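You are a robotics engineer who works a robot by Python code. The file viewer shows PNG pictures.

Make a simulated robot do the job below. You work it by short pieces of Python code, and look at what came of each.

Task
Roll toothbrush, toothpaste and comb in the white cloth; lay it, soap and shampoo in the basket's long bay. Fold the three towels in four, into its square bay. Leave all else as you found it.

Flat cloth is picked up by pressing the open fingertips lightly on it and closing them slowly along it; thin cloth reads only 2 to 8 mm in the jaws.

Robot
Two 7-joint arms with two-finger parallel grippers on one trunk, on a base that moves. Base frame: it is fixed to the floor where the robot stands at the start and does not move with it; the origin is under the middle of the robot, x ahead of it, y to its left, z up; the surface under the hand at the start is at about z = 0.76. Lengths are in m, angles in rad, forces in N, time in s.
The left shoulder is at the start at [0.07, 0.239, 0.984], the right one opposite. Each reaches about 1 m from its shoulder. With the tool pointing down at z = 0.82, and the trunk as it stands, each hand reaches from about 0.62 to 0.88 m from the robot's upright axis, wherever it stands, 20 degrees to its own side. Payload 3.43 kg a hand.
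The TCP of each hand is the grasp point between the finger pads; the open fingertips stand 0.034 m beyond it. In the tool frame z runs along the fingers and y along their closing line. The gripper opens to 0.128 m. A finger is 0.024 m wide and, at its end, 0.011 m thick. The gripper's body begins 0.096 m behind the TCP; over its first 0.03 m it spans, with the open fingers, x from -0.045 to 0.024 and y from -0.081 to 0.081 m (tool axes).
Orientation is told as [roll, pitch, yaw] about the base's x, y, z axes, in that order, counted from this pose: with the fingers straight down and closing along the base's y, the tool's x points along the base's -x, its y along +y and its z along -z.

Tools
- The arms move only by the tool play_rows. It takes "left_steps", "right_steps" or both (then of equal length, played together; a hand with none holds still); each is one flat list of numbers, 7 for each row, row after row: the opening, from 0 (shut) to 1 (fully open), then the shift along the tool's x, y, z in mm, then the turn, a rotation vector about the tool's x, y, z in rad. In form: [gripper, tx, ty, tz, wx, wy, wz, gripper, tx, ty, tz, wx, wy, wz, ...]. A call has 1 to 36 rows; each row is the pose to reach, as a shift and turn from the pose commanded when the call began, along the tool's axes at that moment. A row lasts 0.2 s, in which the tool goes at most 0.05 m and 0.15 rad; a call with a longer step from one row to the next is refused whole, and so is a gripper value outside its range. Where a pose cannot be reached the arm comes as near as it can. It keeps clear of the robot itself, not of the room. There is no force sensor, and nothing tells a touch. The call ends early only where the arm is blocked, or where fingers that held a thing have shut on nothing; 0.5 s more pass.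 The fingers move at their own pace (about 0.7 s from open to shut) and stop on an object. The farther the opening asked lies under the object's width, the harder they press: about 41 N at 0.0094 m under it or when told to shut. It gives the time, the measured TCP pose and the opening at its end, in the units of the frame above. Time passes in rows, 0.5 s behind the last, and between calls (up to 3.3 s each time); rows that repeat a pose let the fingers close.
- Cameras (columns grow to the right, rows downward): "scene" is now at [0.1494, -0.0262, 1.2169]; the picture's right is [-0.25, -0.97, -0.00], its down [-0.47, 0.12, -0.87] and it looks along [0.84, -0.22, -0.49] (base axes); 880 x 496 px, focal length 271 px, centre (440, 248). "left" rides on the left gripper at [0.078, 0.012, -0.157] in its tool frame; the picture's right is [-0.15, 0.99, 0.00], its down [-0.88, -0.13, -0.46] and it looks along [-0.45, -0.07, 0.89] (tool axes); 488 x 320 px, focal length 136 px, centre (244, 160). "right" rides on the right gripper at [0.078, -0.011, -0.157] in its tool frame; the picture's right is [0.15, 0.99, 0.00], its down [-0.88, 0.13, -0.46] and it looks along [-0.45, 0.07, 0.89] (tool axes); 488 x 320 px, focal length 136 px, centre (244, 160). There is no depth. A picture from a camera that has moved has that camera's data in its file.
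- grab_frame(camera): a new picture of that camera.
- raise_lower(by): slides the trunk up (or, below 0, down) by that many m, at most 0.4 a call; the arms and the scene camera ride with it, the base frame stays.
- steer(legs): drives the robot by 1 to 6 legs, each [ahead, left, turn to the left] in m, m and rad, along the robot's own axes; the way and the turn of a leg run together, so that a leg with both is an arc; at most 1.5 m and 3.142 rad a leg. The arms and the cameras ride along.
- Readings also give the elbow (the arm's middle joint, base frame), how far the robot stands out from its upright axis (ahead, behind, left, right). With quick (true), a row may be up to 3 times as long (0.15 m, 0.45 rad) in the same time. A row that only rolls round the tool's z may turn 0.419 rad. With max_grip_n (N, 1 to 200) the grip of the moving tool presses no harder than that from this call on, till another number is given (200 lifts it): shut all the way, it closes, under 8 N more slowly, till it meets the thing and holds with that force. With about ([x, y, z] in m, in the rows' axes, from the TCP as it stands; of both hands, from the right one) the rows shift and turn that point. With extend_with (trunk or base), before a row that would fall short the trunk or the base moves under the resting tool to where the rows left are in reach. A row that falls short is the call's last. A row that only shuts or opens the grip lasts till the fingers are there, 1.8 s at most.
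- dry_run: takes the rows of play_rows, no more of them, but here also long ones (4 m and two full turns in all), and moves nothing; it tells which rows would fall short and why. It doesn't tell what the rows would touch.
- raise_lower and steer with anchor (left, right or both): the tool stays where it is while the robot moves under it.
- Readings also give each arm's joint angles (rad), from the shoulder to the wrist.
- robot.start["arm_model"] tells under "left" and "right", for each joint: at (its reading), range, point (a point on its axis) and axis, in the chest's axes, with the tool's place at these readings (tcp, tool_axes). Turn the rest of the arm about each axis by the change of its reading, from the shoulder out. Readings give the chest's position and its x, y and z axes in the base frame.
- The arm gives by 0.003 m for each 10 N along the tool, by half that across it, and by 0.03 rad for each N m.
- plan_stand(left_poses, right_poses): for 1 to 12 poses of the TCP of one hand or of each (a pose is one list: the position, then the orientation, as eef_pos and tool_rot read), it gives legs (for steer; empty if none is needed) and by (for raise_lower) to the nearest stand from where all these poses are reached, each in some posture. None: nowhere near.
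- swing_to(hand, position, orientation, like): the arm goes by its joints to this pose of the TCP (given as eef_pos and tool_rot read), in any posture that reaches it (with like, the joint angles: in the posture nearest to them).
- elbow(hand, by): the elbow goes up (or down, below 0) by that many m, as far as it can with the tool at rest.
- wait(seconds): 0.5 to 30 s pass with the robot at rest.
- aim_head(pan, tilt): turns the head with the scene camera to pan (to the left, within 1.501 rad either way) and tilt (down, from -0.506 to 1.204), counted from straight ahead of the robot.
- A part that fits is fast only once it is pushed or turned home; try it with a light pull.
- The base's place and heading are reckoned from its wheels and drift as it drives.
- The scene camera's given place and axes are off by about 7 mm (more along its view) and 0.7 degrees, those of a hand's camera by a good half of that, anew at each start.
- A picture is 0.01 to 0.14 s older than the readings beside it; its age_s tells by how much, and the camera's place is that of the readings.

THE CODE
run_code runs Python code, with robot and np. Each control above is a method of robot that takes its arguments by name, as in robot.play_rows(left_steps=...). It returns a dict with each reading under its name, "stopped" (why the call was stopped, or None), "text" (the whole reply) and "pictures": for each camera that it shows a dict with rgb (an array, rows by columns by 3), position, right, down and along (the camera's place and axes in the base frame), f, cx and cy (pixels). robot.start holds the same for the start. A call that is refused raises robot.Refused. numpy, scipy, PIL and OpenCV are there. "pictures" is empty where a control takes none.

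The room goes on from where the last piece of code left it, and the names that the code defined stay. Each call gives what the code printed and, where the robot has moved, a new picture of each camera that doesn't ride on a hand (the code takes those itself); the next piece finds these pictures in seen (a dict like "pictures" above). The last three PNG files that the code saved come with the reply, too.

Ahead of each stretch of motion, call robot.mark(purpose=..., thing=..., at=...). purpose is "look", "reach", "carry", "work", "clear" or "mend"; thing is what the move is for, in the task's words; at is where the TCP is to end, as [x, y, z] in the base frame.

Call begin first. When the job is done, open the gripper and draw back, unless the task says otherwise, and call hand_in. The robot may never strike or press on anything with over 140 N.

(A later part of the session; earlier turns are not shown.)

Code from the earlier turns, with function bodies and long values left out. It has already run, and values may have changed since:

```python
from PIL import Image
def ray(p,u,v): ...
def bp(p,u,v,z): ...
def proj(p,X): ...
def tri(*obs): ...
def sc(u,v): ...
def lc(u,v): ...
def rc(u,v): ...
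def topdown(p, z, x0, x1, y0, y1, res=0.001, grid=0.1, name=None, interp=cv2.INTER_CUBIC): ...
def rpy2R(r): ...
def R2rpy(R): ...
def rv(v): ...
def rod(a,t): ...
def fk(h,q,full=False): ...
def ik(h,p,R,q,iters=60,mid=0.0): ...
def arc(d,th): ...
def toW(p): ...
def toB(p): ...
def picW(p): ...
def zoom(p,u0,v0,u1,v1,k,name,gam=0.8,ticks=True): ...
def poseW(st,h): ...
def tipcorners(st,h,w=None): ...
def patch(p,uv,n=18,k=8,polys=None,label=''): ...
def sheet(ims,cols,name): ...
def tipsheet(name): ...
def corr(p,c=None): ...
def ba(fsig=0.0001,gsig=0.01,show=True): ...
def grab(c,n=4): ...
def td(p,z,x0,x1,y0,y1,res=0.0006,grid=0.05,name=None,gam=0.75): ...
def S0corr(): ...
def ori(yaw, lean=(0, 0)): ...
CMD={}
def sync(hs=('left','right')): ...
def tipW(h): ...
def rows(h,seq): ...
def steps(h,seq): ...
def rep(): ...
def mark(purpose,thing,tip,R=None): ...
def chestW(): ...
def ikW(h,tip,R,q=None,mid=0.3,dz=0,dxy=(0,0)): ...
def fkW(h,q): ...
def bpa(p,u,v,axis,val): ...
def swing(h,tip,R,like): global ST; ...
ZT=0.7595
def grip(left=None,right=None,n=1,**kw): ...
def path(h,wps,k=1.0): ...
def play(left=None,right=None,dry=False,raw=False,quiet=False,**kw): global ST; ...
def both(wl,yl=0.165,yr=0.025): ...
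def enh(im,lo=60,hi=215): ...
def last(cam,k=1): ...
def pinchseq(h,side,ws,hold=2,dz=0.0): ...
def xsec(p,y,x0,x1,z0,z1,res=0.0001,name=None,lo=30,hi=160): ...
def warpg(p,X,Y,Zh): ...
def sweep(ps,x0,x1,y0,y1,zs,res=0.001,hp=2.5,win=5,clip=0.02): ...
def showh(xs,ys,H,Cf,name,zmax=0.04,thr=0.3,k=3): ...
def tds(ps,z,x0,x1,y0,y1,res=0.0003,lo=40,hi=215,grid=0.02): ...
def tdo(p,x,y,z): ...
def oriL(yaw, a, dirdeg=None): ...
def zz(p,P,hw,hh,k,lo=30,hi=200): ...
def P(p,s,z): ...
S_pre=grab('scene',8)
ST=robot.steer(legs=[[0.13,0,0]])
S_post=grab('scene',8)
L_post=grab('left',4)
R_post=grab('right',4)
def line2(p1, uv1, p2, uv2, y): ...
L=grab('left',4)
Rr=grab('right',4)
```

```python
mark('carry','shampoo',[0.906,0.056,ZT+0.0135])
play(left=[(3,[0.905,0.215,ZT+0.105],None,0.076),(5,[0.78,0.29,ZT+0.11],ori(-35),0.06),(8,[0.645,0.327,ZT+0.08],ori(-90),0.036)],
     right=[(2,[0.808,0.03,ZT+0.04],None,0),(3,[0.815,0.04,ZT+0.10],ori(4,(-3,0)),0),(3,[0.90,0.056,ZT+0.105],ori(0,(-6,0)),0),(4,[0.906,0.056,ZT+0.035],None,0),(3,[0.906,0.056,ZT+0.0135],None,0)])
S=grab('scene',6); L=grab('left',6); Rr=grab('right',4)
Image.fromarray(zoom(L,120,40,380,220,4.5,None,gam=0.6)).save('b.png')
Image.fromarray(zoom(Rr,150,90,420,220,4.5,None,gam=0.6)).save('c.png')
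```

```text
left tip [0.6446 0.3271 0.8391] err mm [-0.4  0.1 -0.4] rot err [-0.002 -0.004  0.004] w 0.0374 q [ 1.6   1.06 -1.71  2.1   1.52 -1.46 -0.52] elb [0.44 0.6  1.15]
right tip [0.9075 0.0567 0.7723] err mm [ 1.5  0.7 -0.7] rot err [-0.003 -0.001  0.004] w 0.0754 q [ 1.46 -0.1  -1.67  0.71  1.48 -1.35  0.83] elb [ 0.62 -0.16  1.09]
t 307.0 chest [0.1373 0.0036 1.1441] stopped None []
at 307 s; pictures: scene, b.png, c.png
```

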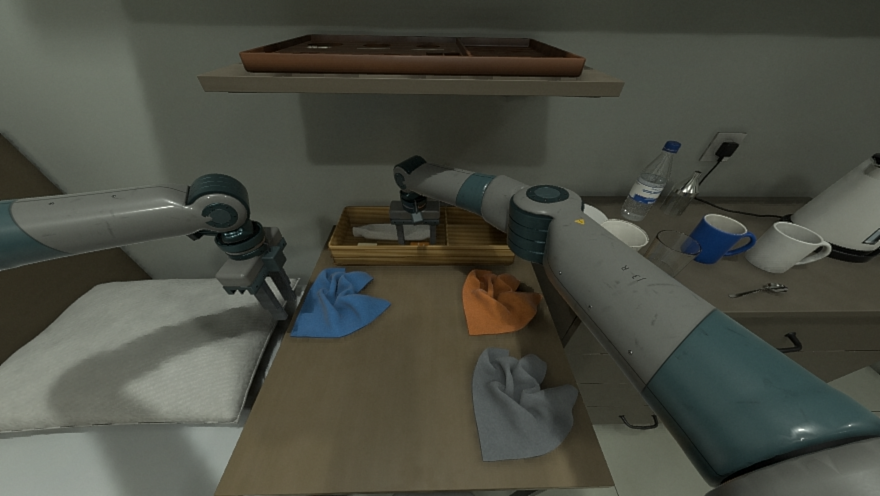

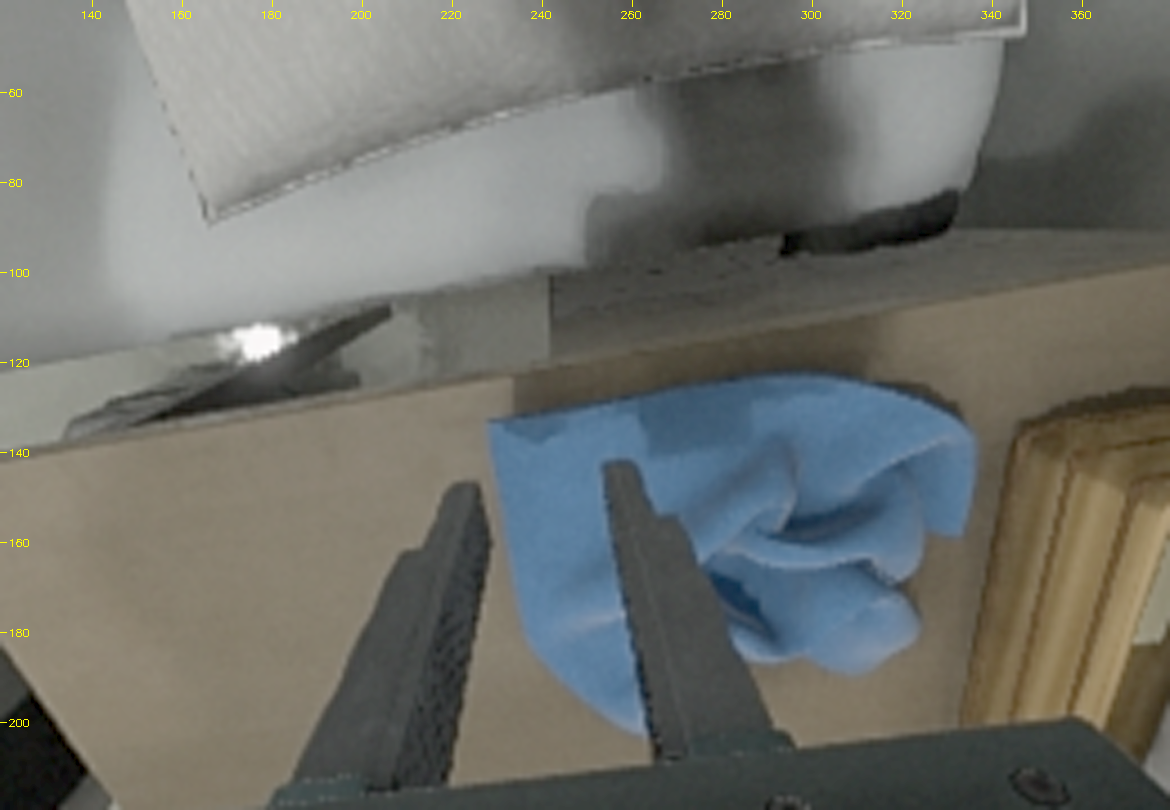

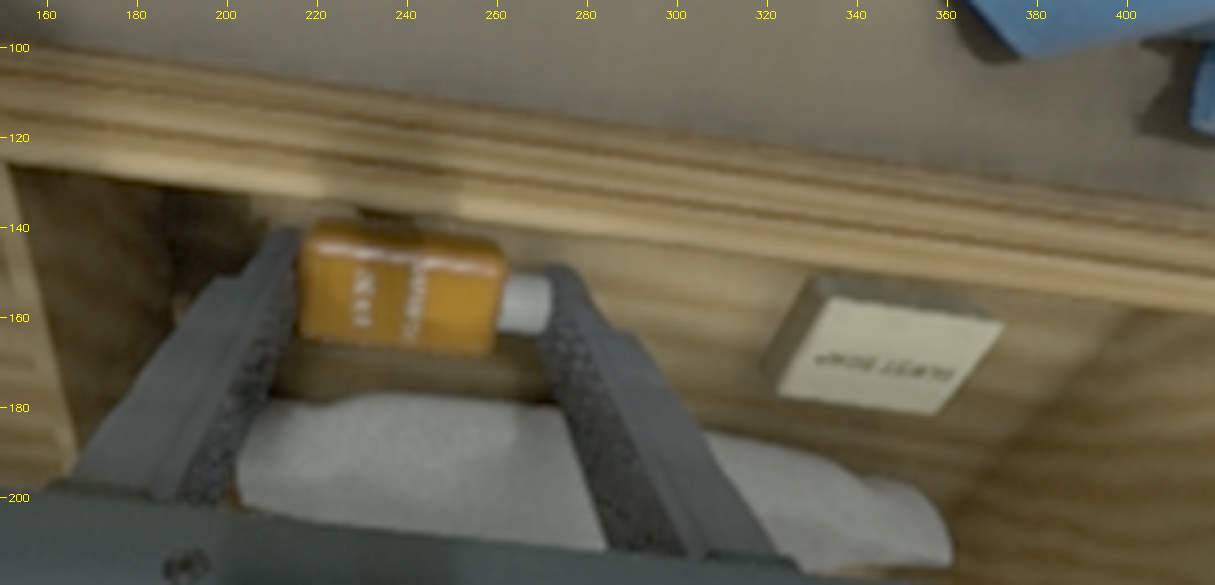

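```python
mark('clear','shampoo',[0.895,0.056,ZT+0.105])
grip(right=0.09,n=1)
mark('reach','blue towel',[0.715,0.15,ZT+0.004])
play(right=[(3,[0.896,0.056,ZT+0.105],None,0.09),(7,[0.80,0.085,ZT+0.105],ori(55,(-3,0)),0.06),(10,[0.715,0.145,ZT+0.07],ori(135),0.036)],max_grip_n=200)
S=grab('scene',8); L=grab('left',8); Rr=grab('right',8)
tds([S,L,Rr],0.005,0.59,0.86,0.08,0.38,res=0.0003,lo=10,hi=200)
print([ (j['range']) for j in robot.start['arm_model']['left']['joints']] if 'joints' in robot.start['arm_model']['left'] else robot.start['arm_model']['left'])
```

```text
left tip [0.6446 0.3271 0.8392] err mm [-0.4  0.1 -0.3] rot err [-0.002 -0.004  0.006] w 0.0374 q [ 1.6   1.06 -1.71  2.1   1.52 -1.46 -0.52] elb [0.44 0.6  1.15]
right tip [0.9069 0.0568 0.7725] err mm [ 0.9  0.8 -0.5] rot err [ 0.004 -0.     0.003] w 0.0905 q [ 1.46 -0.09 -1.67  0.72  1.48 -1.35  0.83] elb [ 0.62 -0.17  1.09]
t 307.6 chest [0.1371 0.0036 1.1442] stopped None []
left tip [0.6446 0.3271 0.8393] err mm [-0.4  0.1 -0.2] rot err [-0.002 -0.003 -0.003] w 0.0374 q [ 1.61  1.06 -1.72  2.09  1.52 -1.46 -0.53] elb [0.44 0.6  1.15]
right tip [0.7157 0.1452 0.8299] err mm [0.7 0.2 0.4] rot err [-0.004  0.001 -0.   ] w 0.0365 q [ 1.55 -0.06 -1.66  1.36  1.57 -1.48 -0.94] elb [ 0.63 -0.18  1.13]
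t 312.6 chest [0.1368 0.0038 1.145 ] stopped None []
{'at': [1.89892, 0.46967, -1.56521, 1.63974, 1.87413, -1.70187, 1.19398], 'range': [[-1.15192, 2.96706], [-0.40143, 2.56563], [-2.56563, 2.56563], [0.03491, 2.51327], [-2.86234, 2.86234], [-2.00713, 2.00713], [-3.00197, 3.00197]], 'point': [[0.0663, 0.1643, 0.0004], [0.0663, 0.2405, 0.0004], [0.1746, 0.2987, 0.0376], [0.4414, 0.4054, 0.1296], [0.5093, 0.319, 0.1538], [0.5933, 0.1083, 0.1843], [0.5936, 0.1082, 0.1293]], 'axis': [[0.0, -1.0, 0.0011], [-0.3258, 0.001, 0.9454], [-0.8431, -0.4529, -0.29], [0.3281, -0.006, -0.9446], [-0.367, 0.9206, -0.1333], [-0.9287, -0.3708, -0.0041], [-0.0047, 0.0009, 1.0]], 'slides': [False, False, False, False, False, False, False], 'tcp': [0.5944, 0.1081, -0.0517], 'tool_axes': [[-1.0, -0.003, -0.0047], [-0.003, 1.0, -0.0009], [0.0047, -0.0009, -1.0]]}
at 313 s; pictures: scene, a.png, b.png, c.png
```

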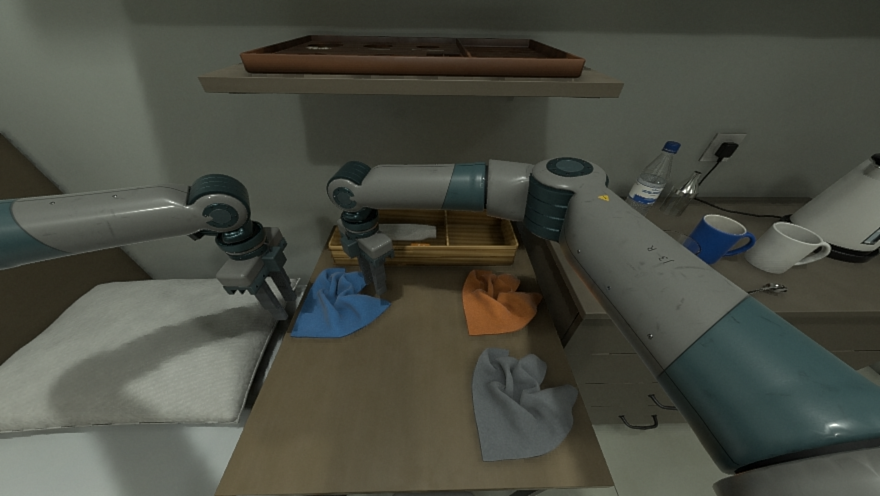

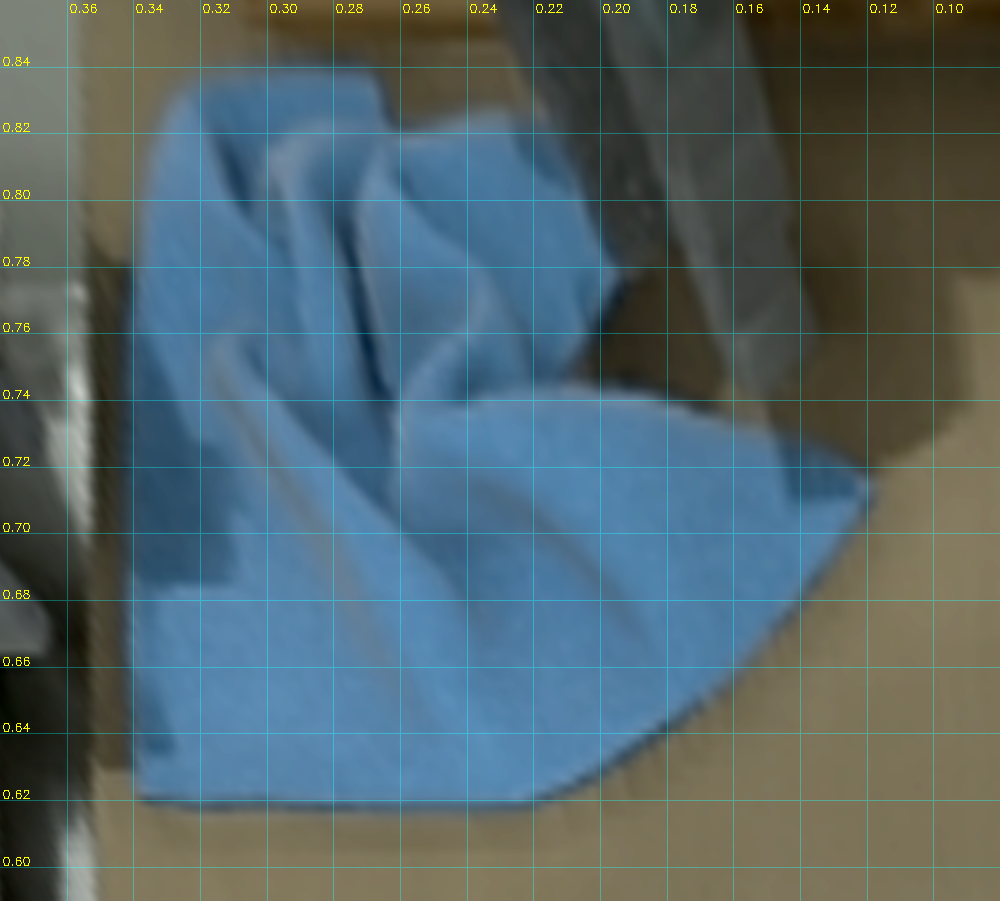

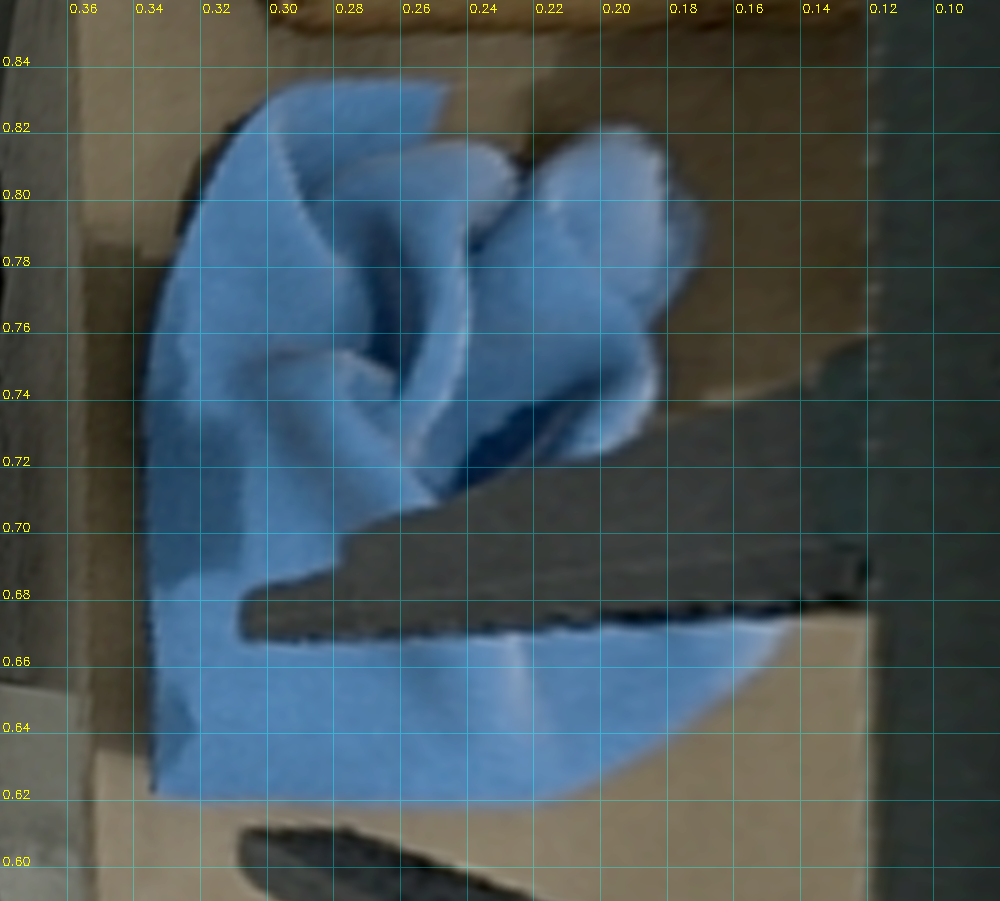

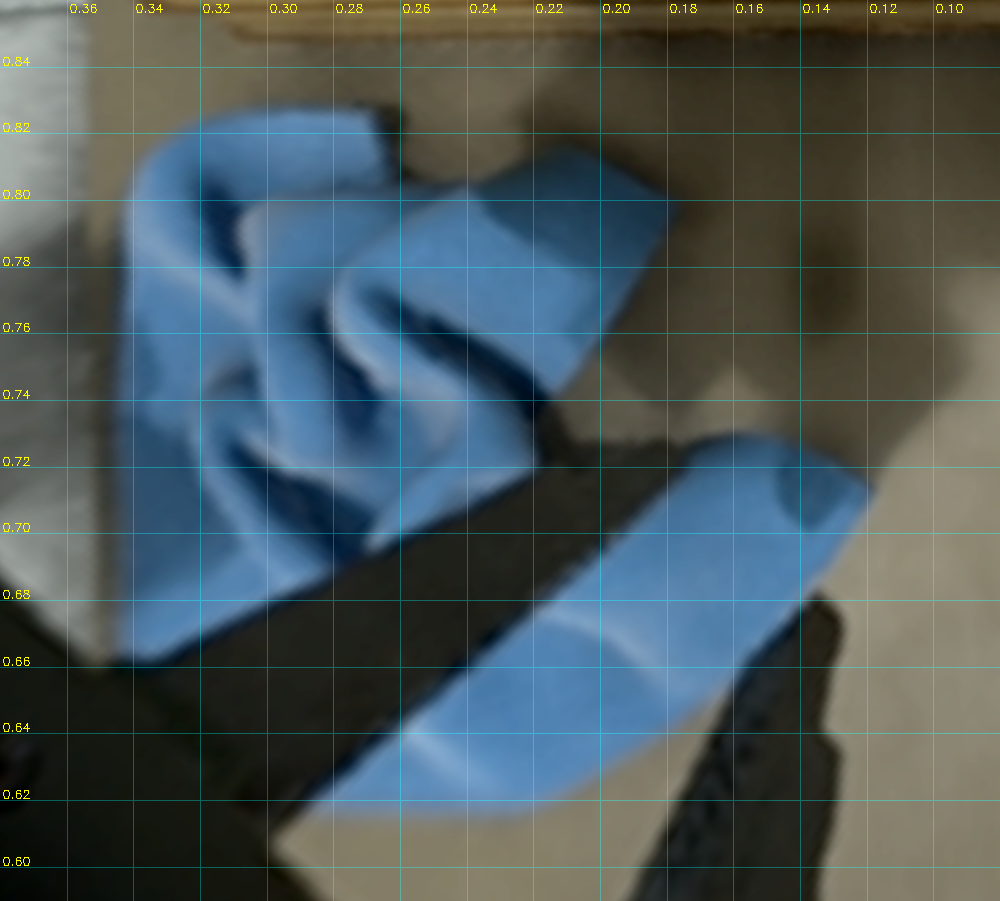

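```python
for lean in (0,-15):
    play(left=[(8,[0.62,0.245,ZT+0.30],ori(-90,(lean,0)),0.03)],right=[(8,[0.62,0.015,ZT+0.30],ori(90,(lean,0)),0.03)],dry=True)
mark('reach','blue towel',[0.712,0.146,ZT+0.003])
play(left=[(3,[0.644,0.322,ZT+0.02],None,0.036),(2,[0.644,0.322,ZT+0.0025],None,0.036)],
     right=[(3,[0.7118,0.146,ZT+0.022],ori(147),0.036),(2,[0.7118,0.146,ZT+0.0025],None,0.036)],max_grip_n=200)
```

```text
rows 9 k 1.08 max step {'left': array([0.041, 0.   ]), 'right': array([0.048, 0.113])} every row is in reach
rows 9 k 1.08 max step {'left': array([0.041, 0.038]), 'right': array([0.049, 0.119])} every row is in reach
left tip [0.6436 0.3217 0.7634] err mm [-0.4 -0.3  1.4] rot err [-0.003 -0.005 -0.005] w 0.0354 q [ 1.47  1.03 -1.76  2.06  1.39 -1.35 -0.52] elb [0.45 0.59 1.11]
right tip [0.7121 0.1472 0.7656] err mm [0.3 1.2 3.6] rot err [ 0.009 -0.003  0.   ] w 0.0357 q [ 1.47 -0.06 -1.72  1.34  1.5  -1.39 -1.15] elb [ 0.62 -0.18  1.1 ]
t 314.5 chest [0.1355 0.0032 1.145 ] stopped None []
at 315 s; pictures: scene
```

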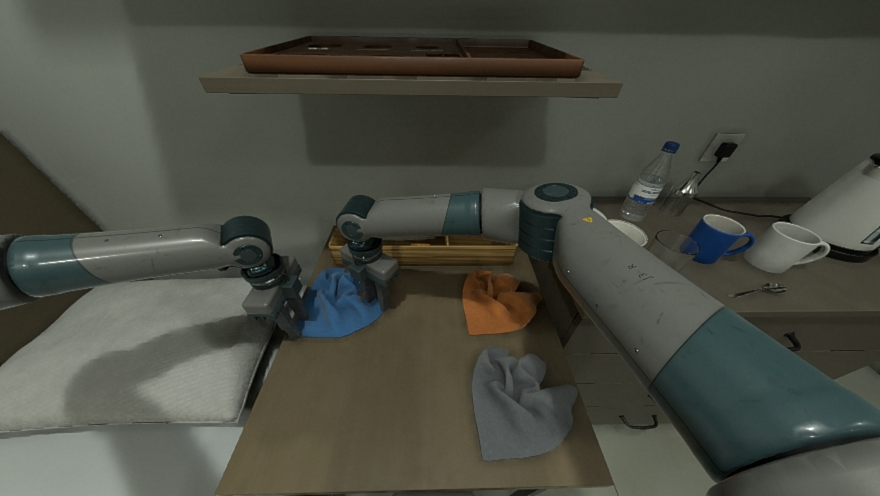

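```python
Rr2=grab('right',8); S2=grab('scene',8)
sheet([zz(Rr2,[0.715,0.15,0.005],60,45,5,10,160),zz(Rr,[0.715,0.15,0.005],60,45,5,10,160),zz(R_post,[0.73,0.17,0.005],30,22,10,10,160)[:440].repeat(1,0),zz(S_post,[0.73,0.17,0.005],30,22,10,10,160)][:2],2,'a.png')
sheet([zz(R_post,[0.73,0.17,0.005],30,22,10,10,160),zz(S_post,[0.73,0.17,0.005],30,22,10,10,160),zz(L_post,[0.73,0.17,0.005],30,22,10,10,160),zz(S_pre,[0.73,0.17,0.005],30,22,10,10,160)],2,'b.png')
Image.fromarray(zz(R_post,[0.75,-0.17,0.005],75,65,7,10,200)).save('c.png')
```

```text
at 315 s; pictures: a.png, b.png, c.png
```

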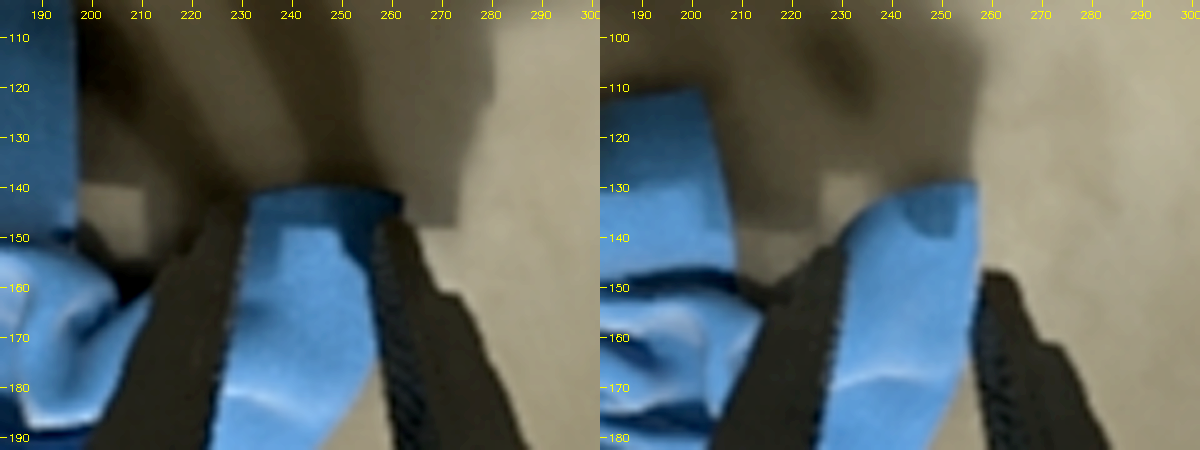

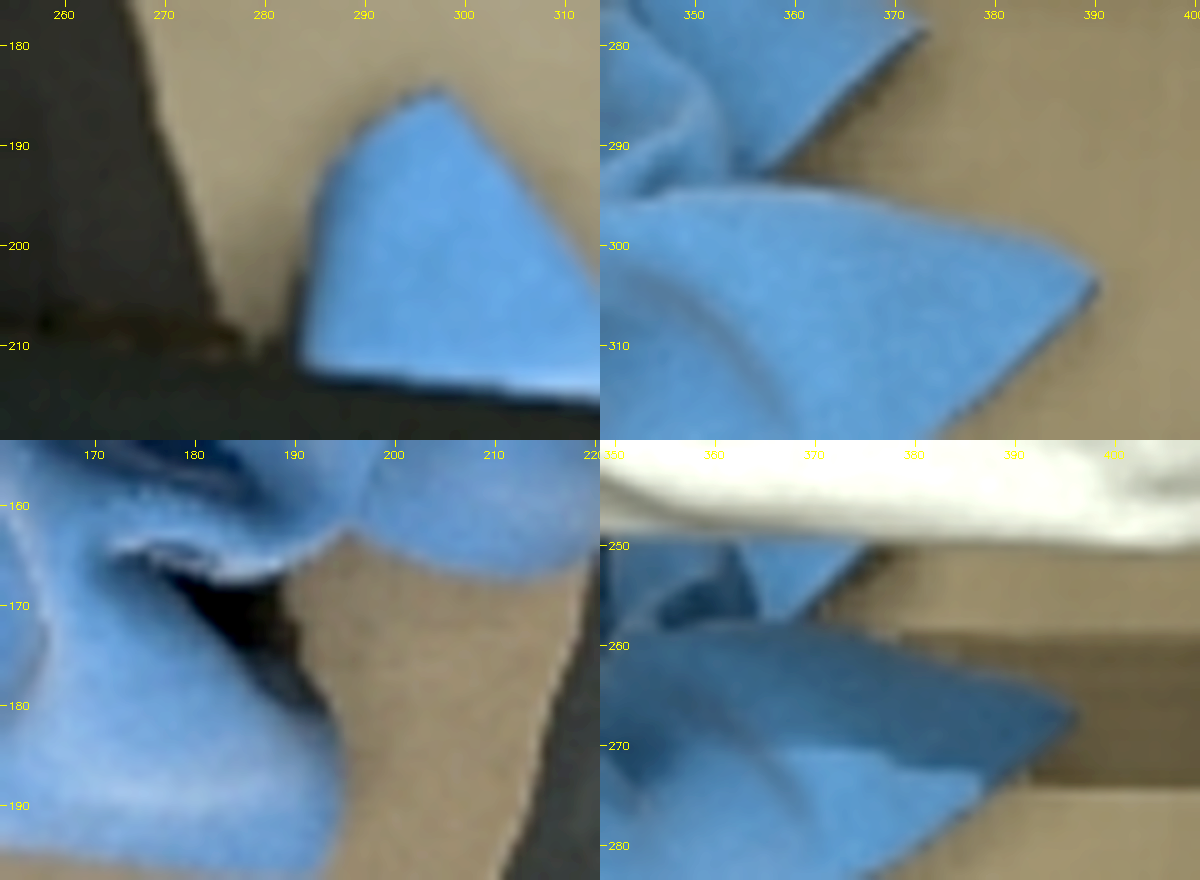

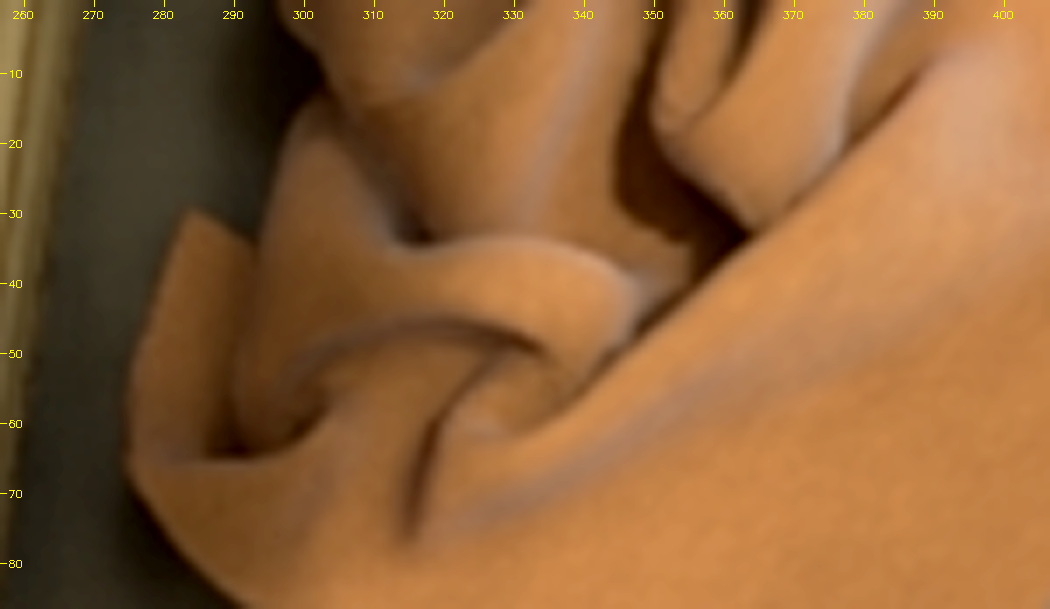

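```python
nB=np.array([0.534,0.845,0]); eB=np.array([-0.845,0.534,0])
pB=np.array([0.713,0.118,ZT])+0.017*eB+0.0135*nB
play(right=[(1,CMD['right'][0]+[0,0,0.008],None,0.03),(1,pB+[0,0,0.01],None,0.03),(2,pB+[0,0,0.0022],None,0.03)])
def pinch2(h,ws,side=0.3,hold=2):
    return pinchseq(h,side,ws,hold)
play(left=pinch2('left',[0.028,0.02,0.012,0.0]),right=pinch2('right',[0.024,0.018,0.012,0.0],-0.3),raw=True)
L2=grab('left',6); Rr2=grab('right',6)
sheet([enh(zoom(L2,190,100,300,190,6,None),10,180),enh(zoom(Rr2,190,100,300,190,6,None),10,180)],2,'a.png')
```

```text
left tip [0.6437 0.3217 0.7634] err mm [-0.3 -0.3  1.4] rot err [-0.002 -0.005 -0.003] w 0.0354 q [ 1.47  1.03 -1.76  2.06  1.39 -1.35 -0.52] elb [0.45 0.59 1.11]
right tip [0.7064 0.1396 0.7654] err mm [0.6 1.1 3.7] rot err [ 0.003 -0.004  0.   ] w 0.0296 q [ 1.47 -0.04 -1.73  1.38  1.49 -1.4  -1.13] elb [ 0.63 -0.19  1.1 ]
t 315.6 chest [0.1358 0.0035 1.1451] stopped None []
left tip [0.6482 0.3216 0.7633] err mm [-0.3 -0.4  1.3] rot err [-0.002 -0.004 -0.   ] w 0.0041 q [ 1.49  1.02 -1.78  2.04  1.4  -1.34 -0.52] elb [0.45 0.59 1.12]
right tip [0.708  0.1422 0.7652] err mm [0.1 0.6 3.5] rot err [-0.001  0.003  0.001] w 0.0049 q [ 1.46 -0.06 -1.72  1.36  1.5  -1.4  -1.14] elb [ 0.62 -0.18  1.1 ]
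t 322.1 chest [0.1357 0.0034 1.1452] stopped None []
at 322 s; pictures: scene, a.png
```

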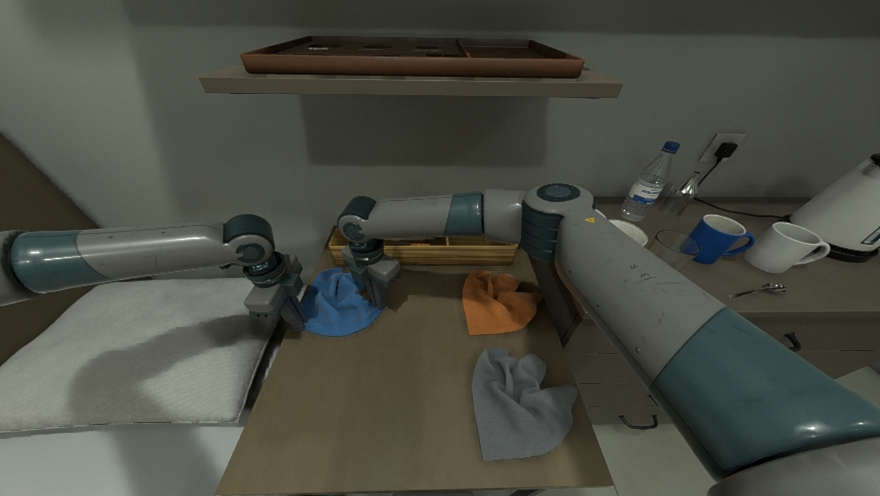

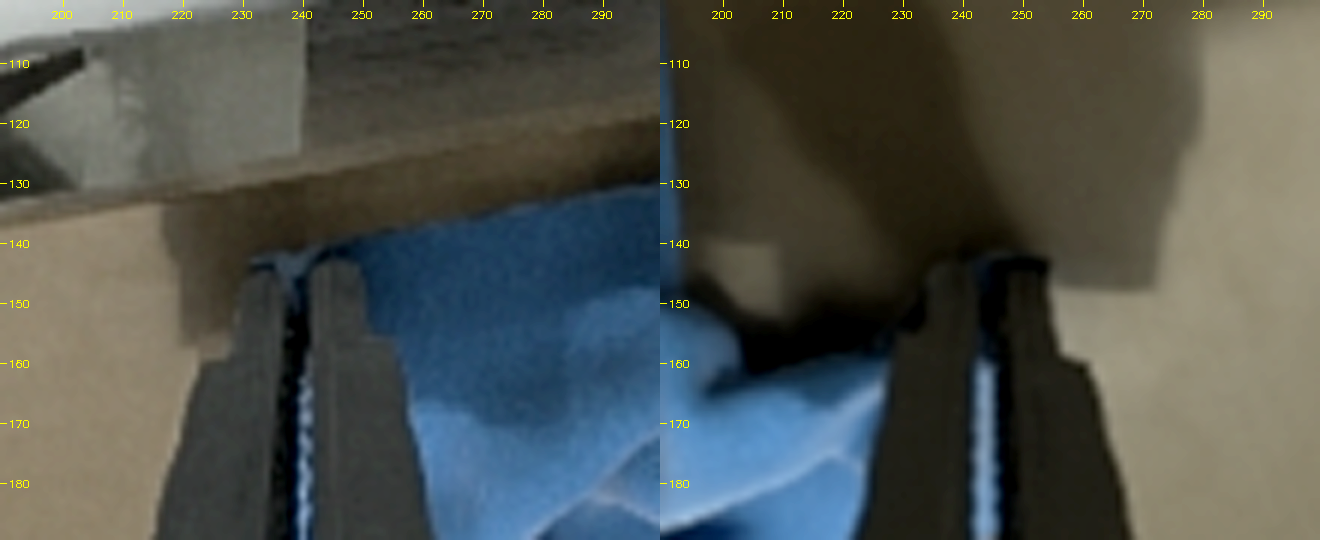

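```python
mark('work','blue towel',[0.595,0.022,ZT+0.30])
play(left=[(3,[0.63,0.302,ZT+0.07],None,0),(4,[0.60,0.265,ZT+0.19],None,0),(4,[0.595,0.25,ZT+0.295],None,0)],
     right=[(3,[0.665,0.10,ZT+0.07],ori(124),0),(4,[0.61,0.045,ZT+0.19],ori(96),0),(4,[0.595,0.023,ZT+0.295],ori(90),0)])
S=grab('scene',6); L=grab('left',6); Rr=grab('right',6)
Image.fromarray(zoom(S,240,140,540,420,3.5,None,gam=0.7)).save('a.png')
sheet([zoom(L,150,80,330,220,3.5,None,gam=0.7),zoom(Rr,150,80,330,220,3.5,None,gam=0.7)],2,'b.png')
```

```text
left tip [0.5949 0.2498 1.0544] err mm [-0.1 -0.2 -0.1] rot err [-0.002  0.    -0.001] w 0.0041 q [ 1.97  0.91 -1.52  2.15  1.98 -1.73 -0.28] elb [0.47 0.56 1.26]
right tip [0.5954 0.023  1.0547] err mm [0.4 0.  0.2] rot err [ 0.    -0.004  0.   ] w 0.0046 q [ 1.88  0.25 -1.42  1.91  1.93 -1.68  0.13] elb [ 0.6  -0.31  1.28]
t 324.9 chest [0.1364 0.0028 1.1447] stopped None []
at 326 s; pictures: scene, a.png, b.png
```

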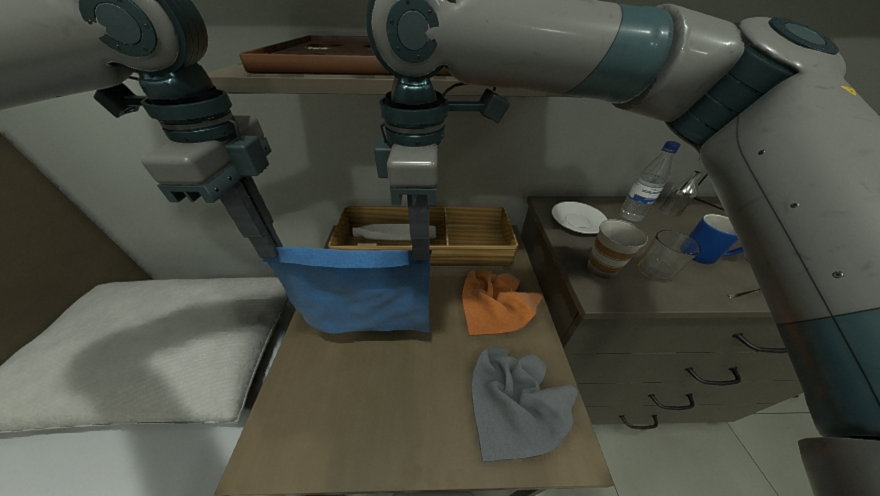

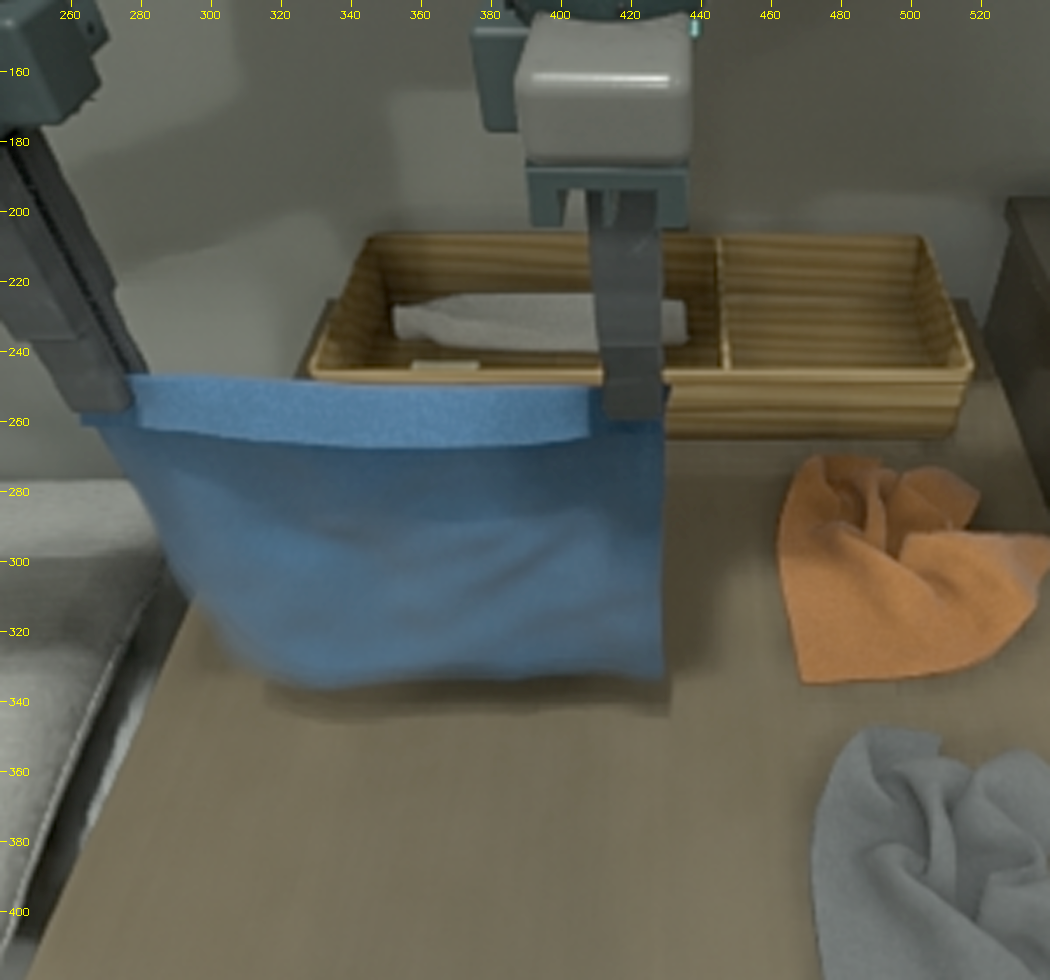

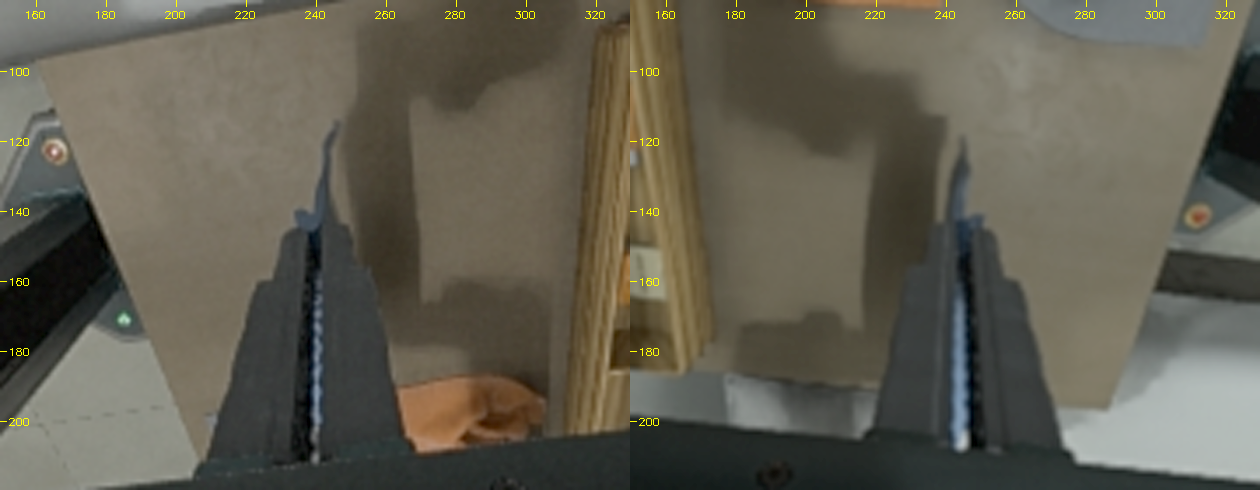

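```python
mark('work','blue towel',[0.695,0.022,ZT+0.112])
wl=[(2,0.590,0.25,0,0),(2,0.612,0.212,0,0),(3,0.655,0.16,0,0),(3,0.697,0.112,0,0)]
play(**both(wl,0.251,0.022))
S=grab('scene',6); L=grab('left',6); Rr=grab('right',6)
tds([S,L,Rr],0.004,0.53,0.76,-0.04,0.32,res=0.0003,lo=10,hi=200)
```

```text
left tip [0.6965 0.2514 0.8717] err mm [-0.5  0.4  0.2] rot err [-0.002 -0.002 -0.001] w 0.0041 q [ 1.64  0.84 -1.67  1.95  1.59 -1.51 -0.46] elb [0.51 0.54 1.16]
right tip [0.6971 0.0226 0.8713] err mm [ 0.1  0.6 -0.2] rot err [-0.002 -0.004  0.002] w 0.0046 q [ 1.62  0.24 -1.64  1.71  1.6  -1.51 -0.1 ] elb [ 0.62 -0.31  1.16]
t 329.1 chest [0.1369 0.0028 1.1463] stopped None []
at 329 s; pictures: scene, a.png, b.png, c.png
```

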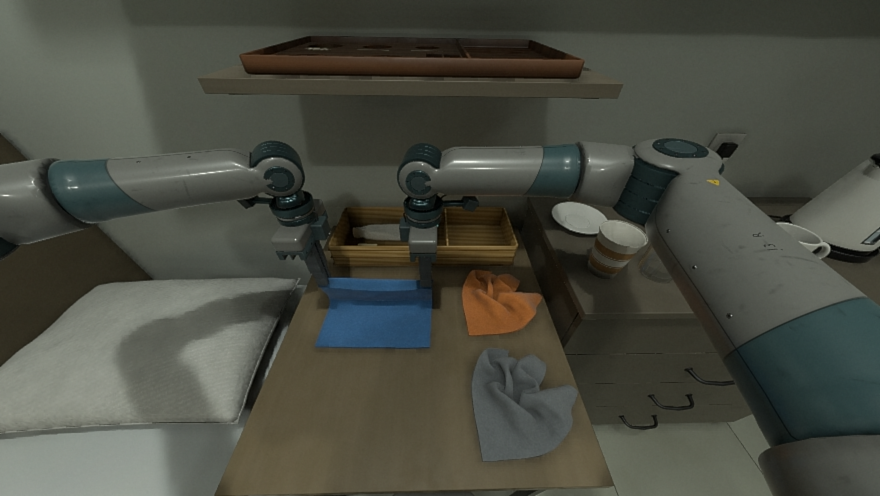

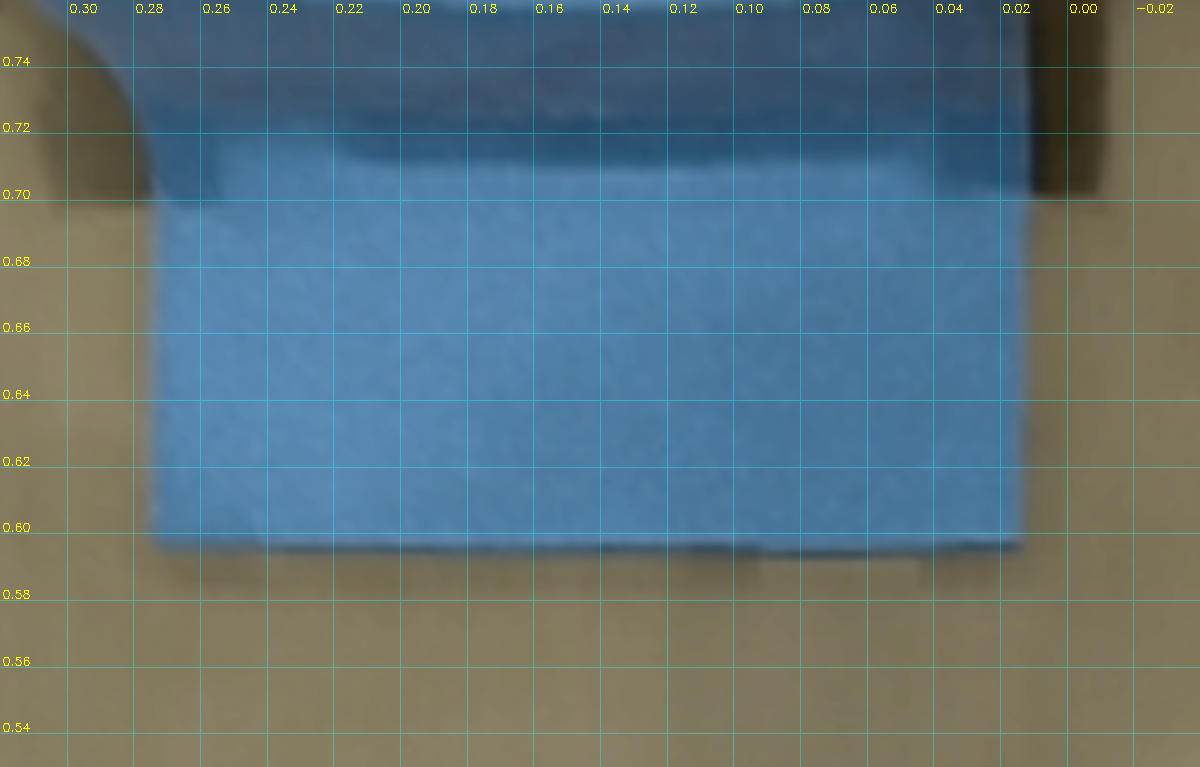

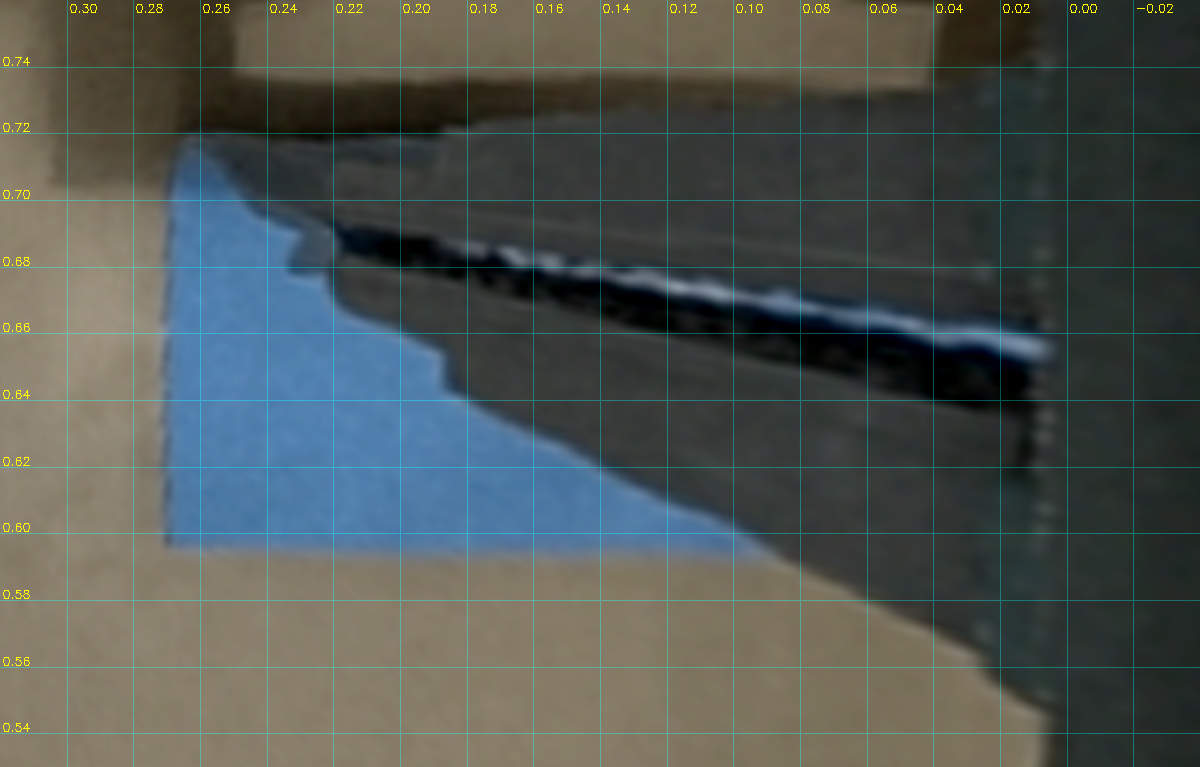

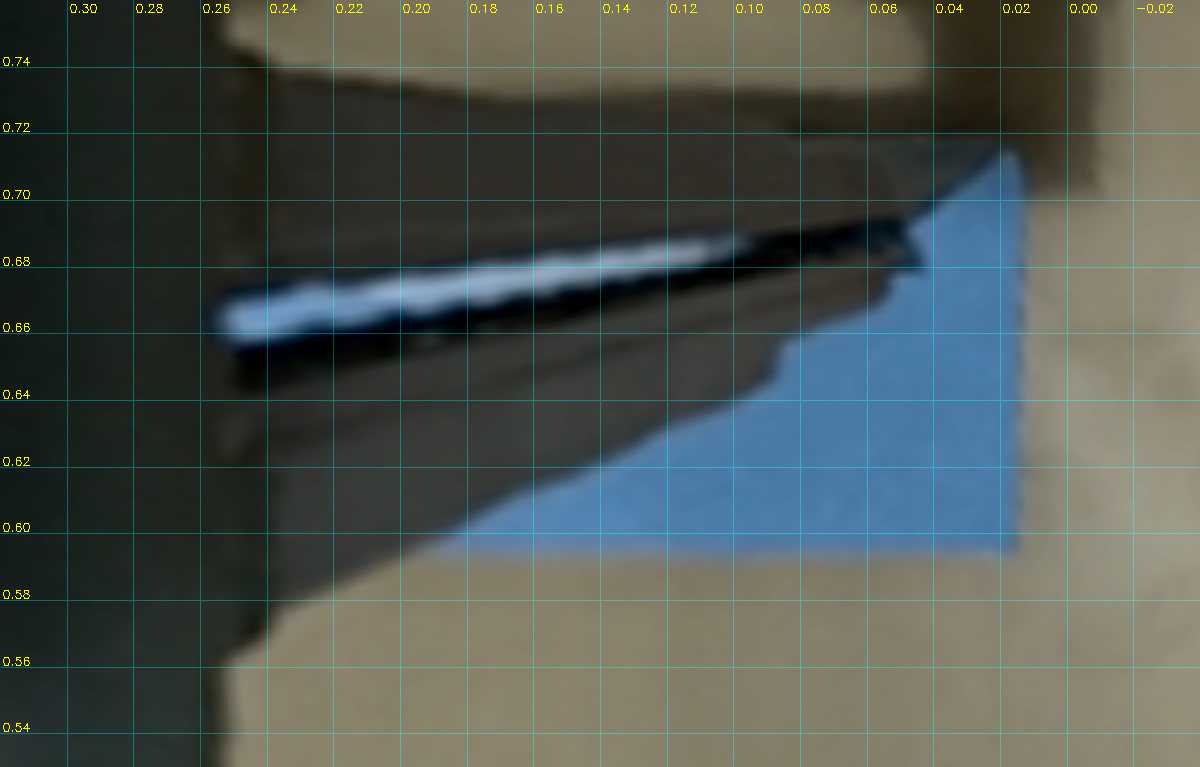

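```python
mark('work','blue towel',[0.626,0.029,ZT+0.022],ori(90,(35,0)))
wl=[(2,0.675,0.092,10,0),(2,0.648,0.062,22,0),(3,0.626,0.022,35,0)]
play(**both(wl,0.257,0.029))
S=grab('scene',6); L=grab('left',6); Rr=grab('right',6)
tds([S,L,Rr],0.008,0.55,0.76,-0.04,0.32,res=0.0003,lo=10,hi=200)
```

```text
left tip [0.6265 0.2566 0.7811] err mm [ 0.5 -0.4 -0.4] rot err [-0.003 -0.004  0.002] w 0.0038 q [ 1.44  0.7  -1.75  1.57  1.94 -1.7  -0.7 ] elb [0.55 0.49 1.1 ]
right tip [0.6277 0.0292 0.7809] err mm [ 1.7  0.2 -0.6] rot err [-0.003 -0.004  0.003] w 0.0046 q [ 1.36  0.14 -1.63  1.31  1.95 -1.68 -0.4 ] elb [ 0.62 -0.27  1.06]
t 332.1 chest [0.1373 0.0028 1.1456] stopped None []
at 332 s; pictures: scene, a.png, b.png, c.png
```

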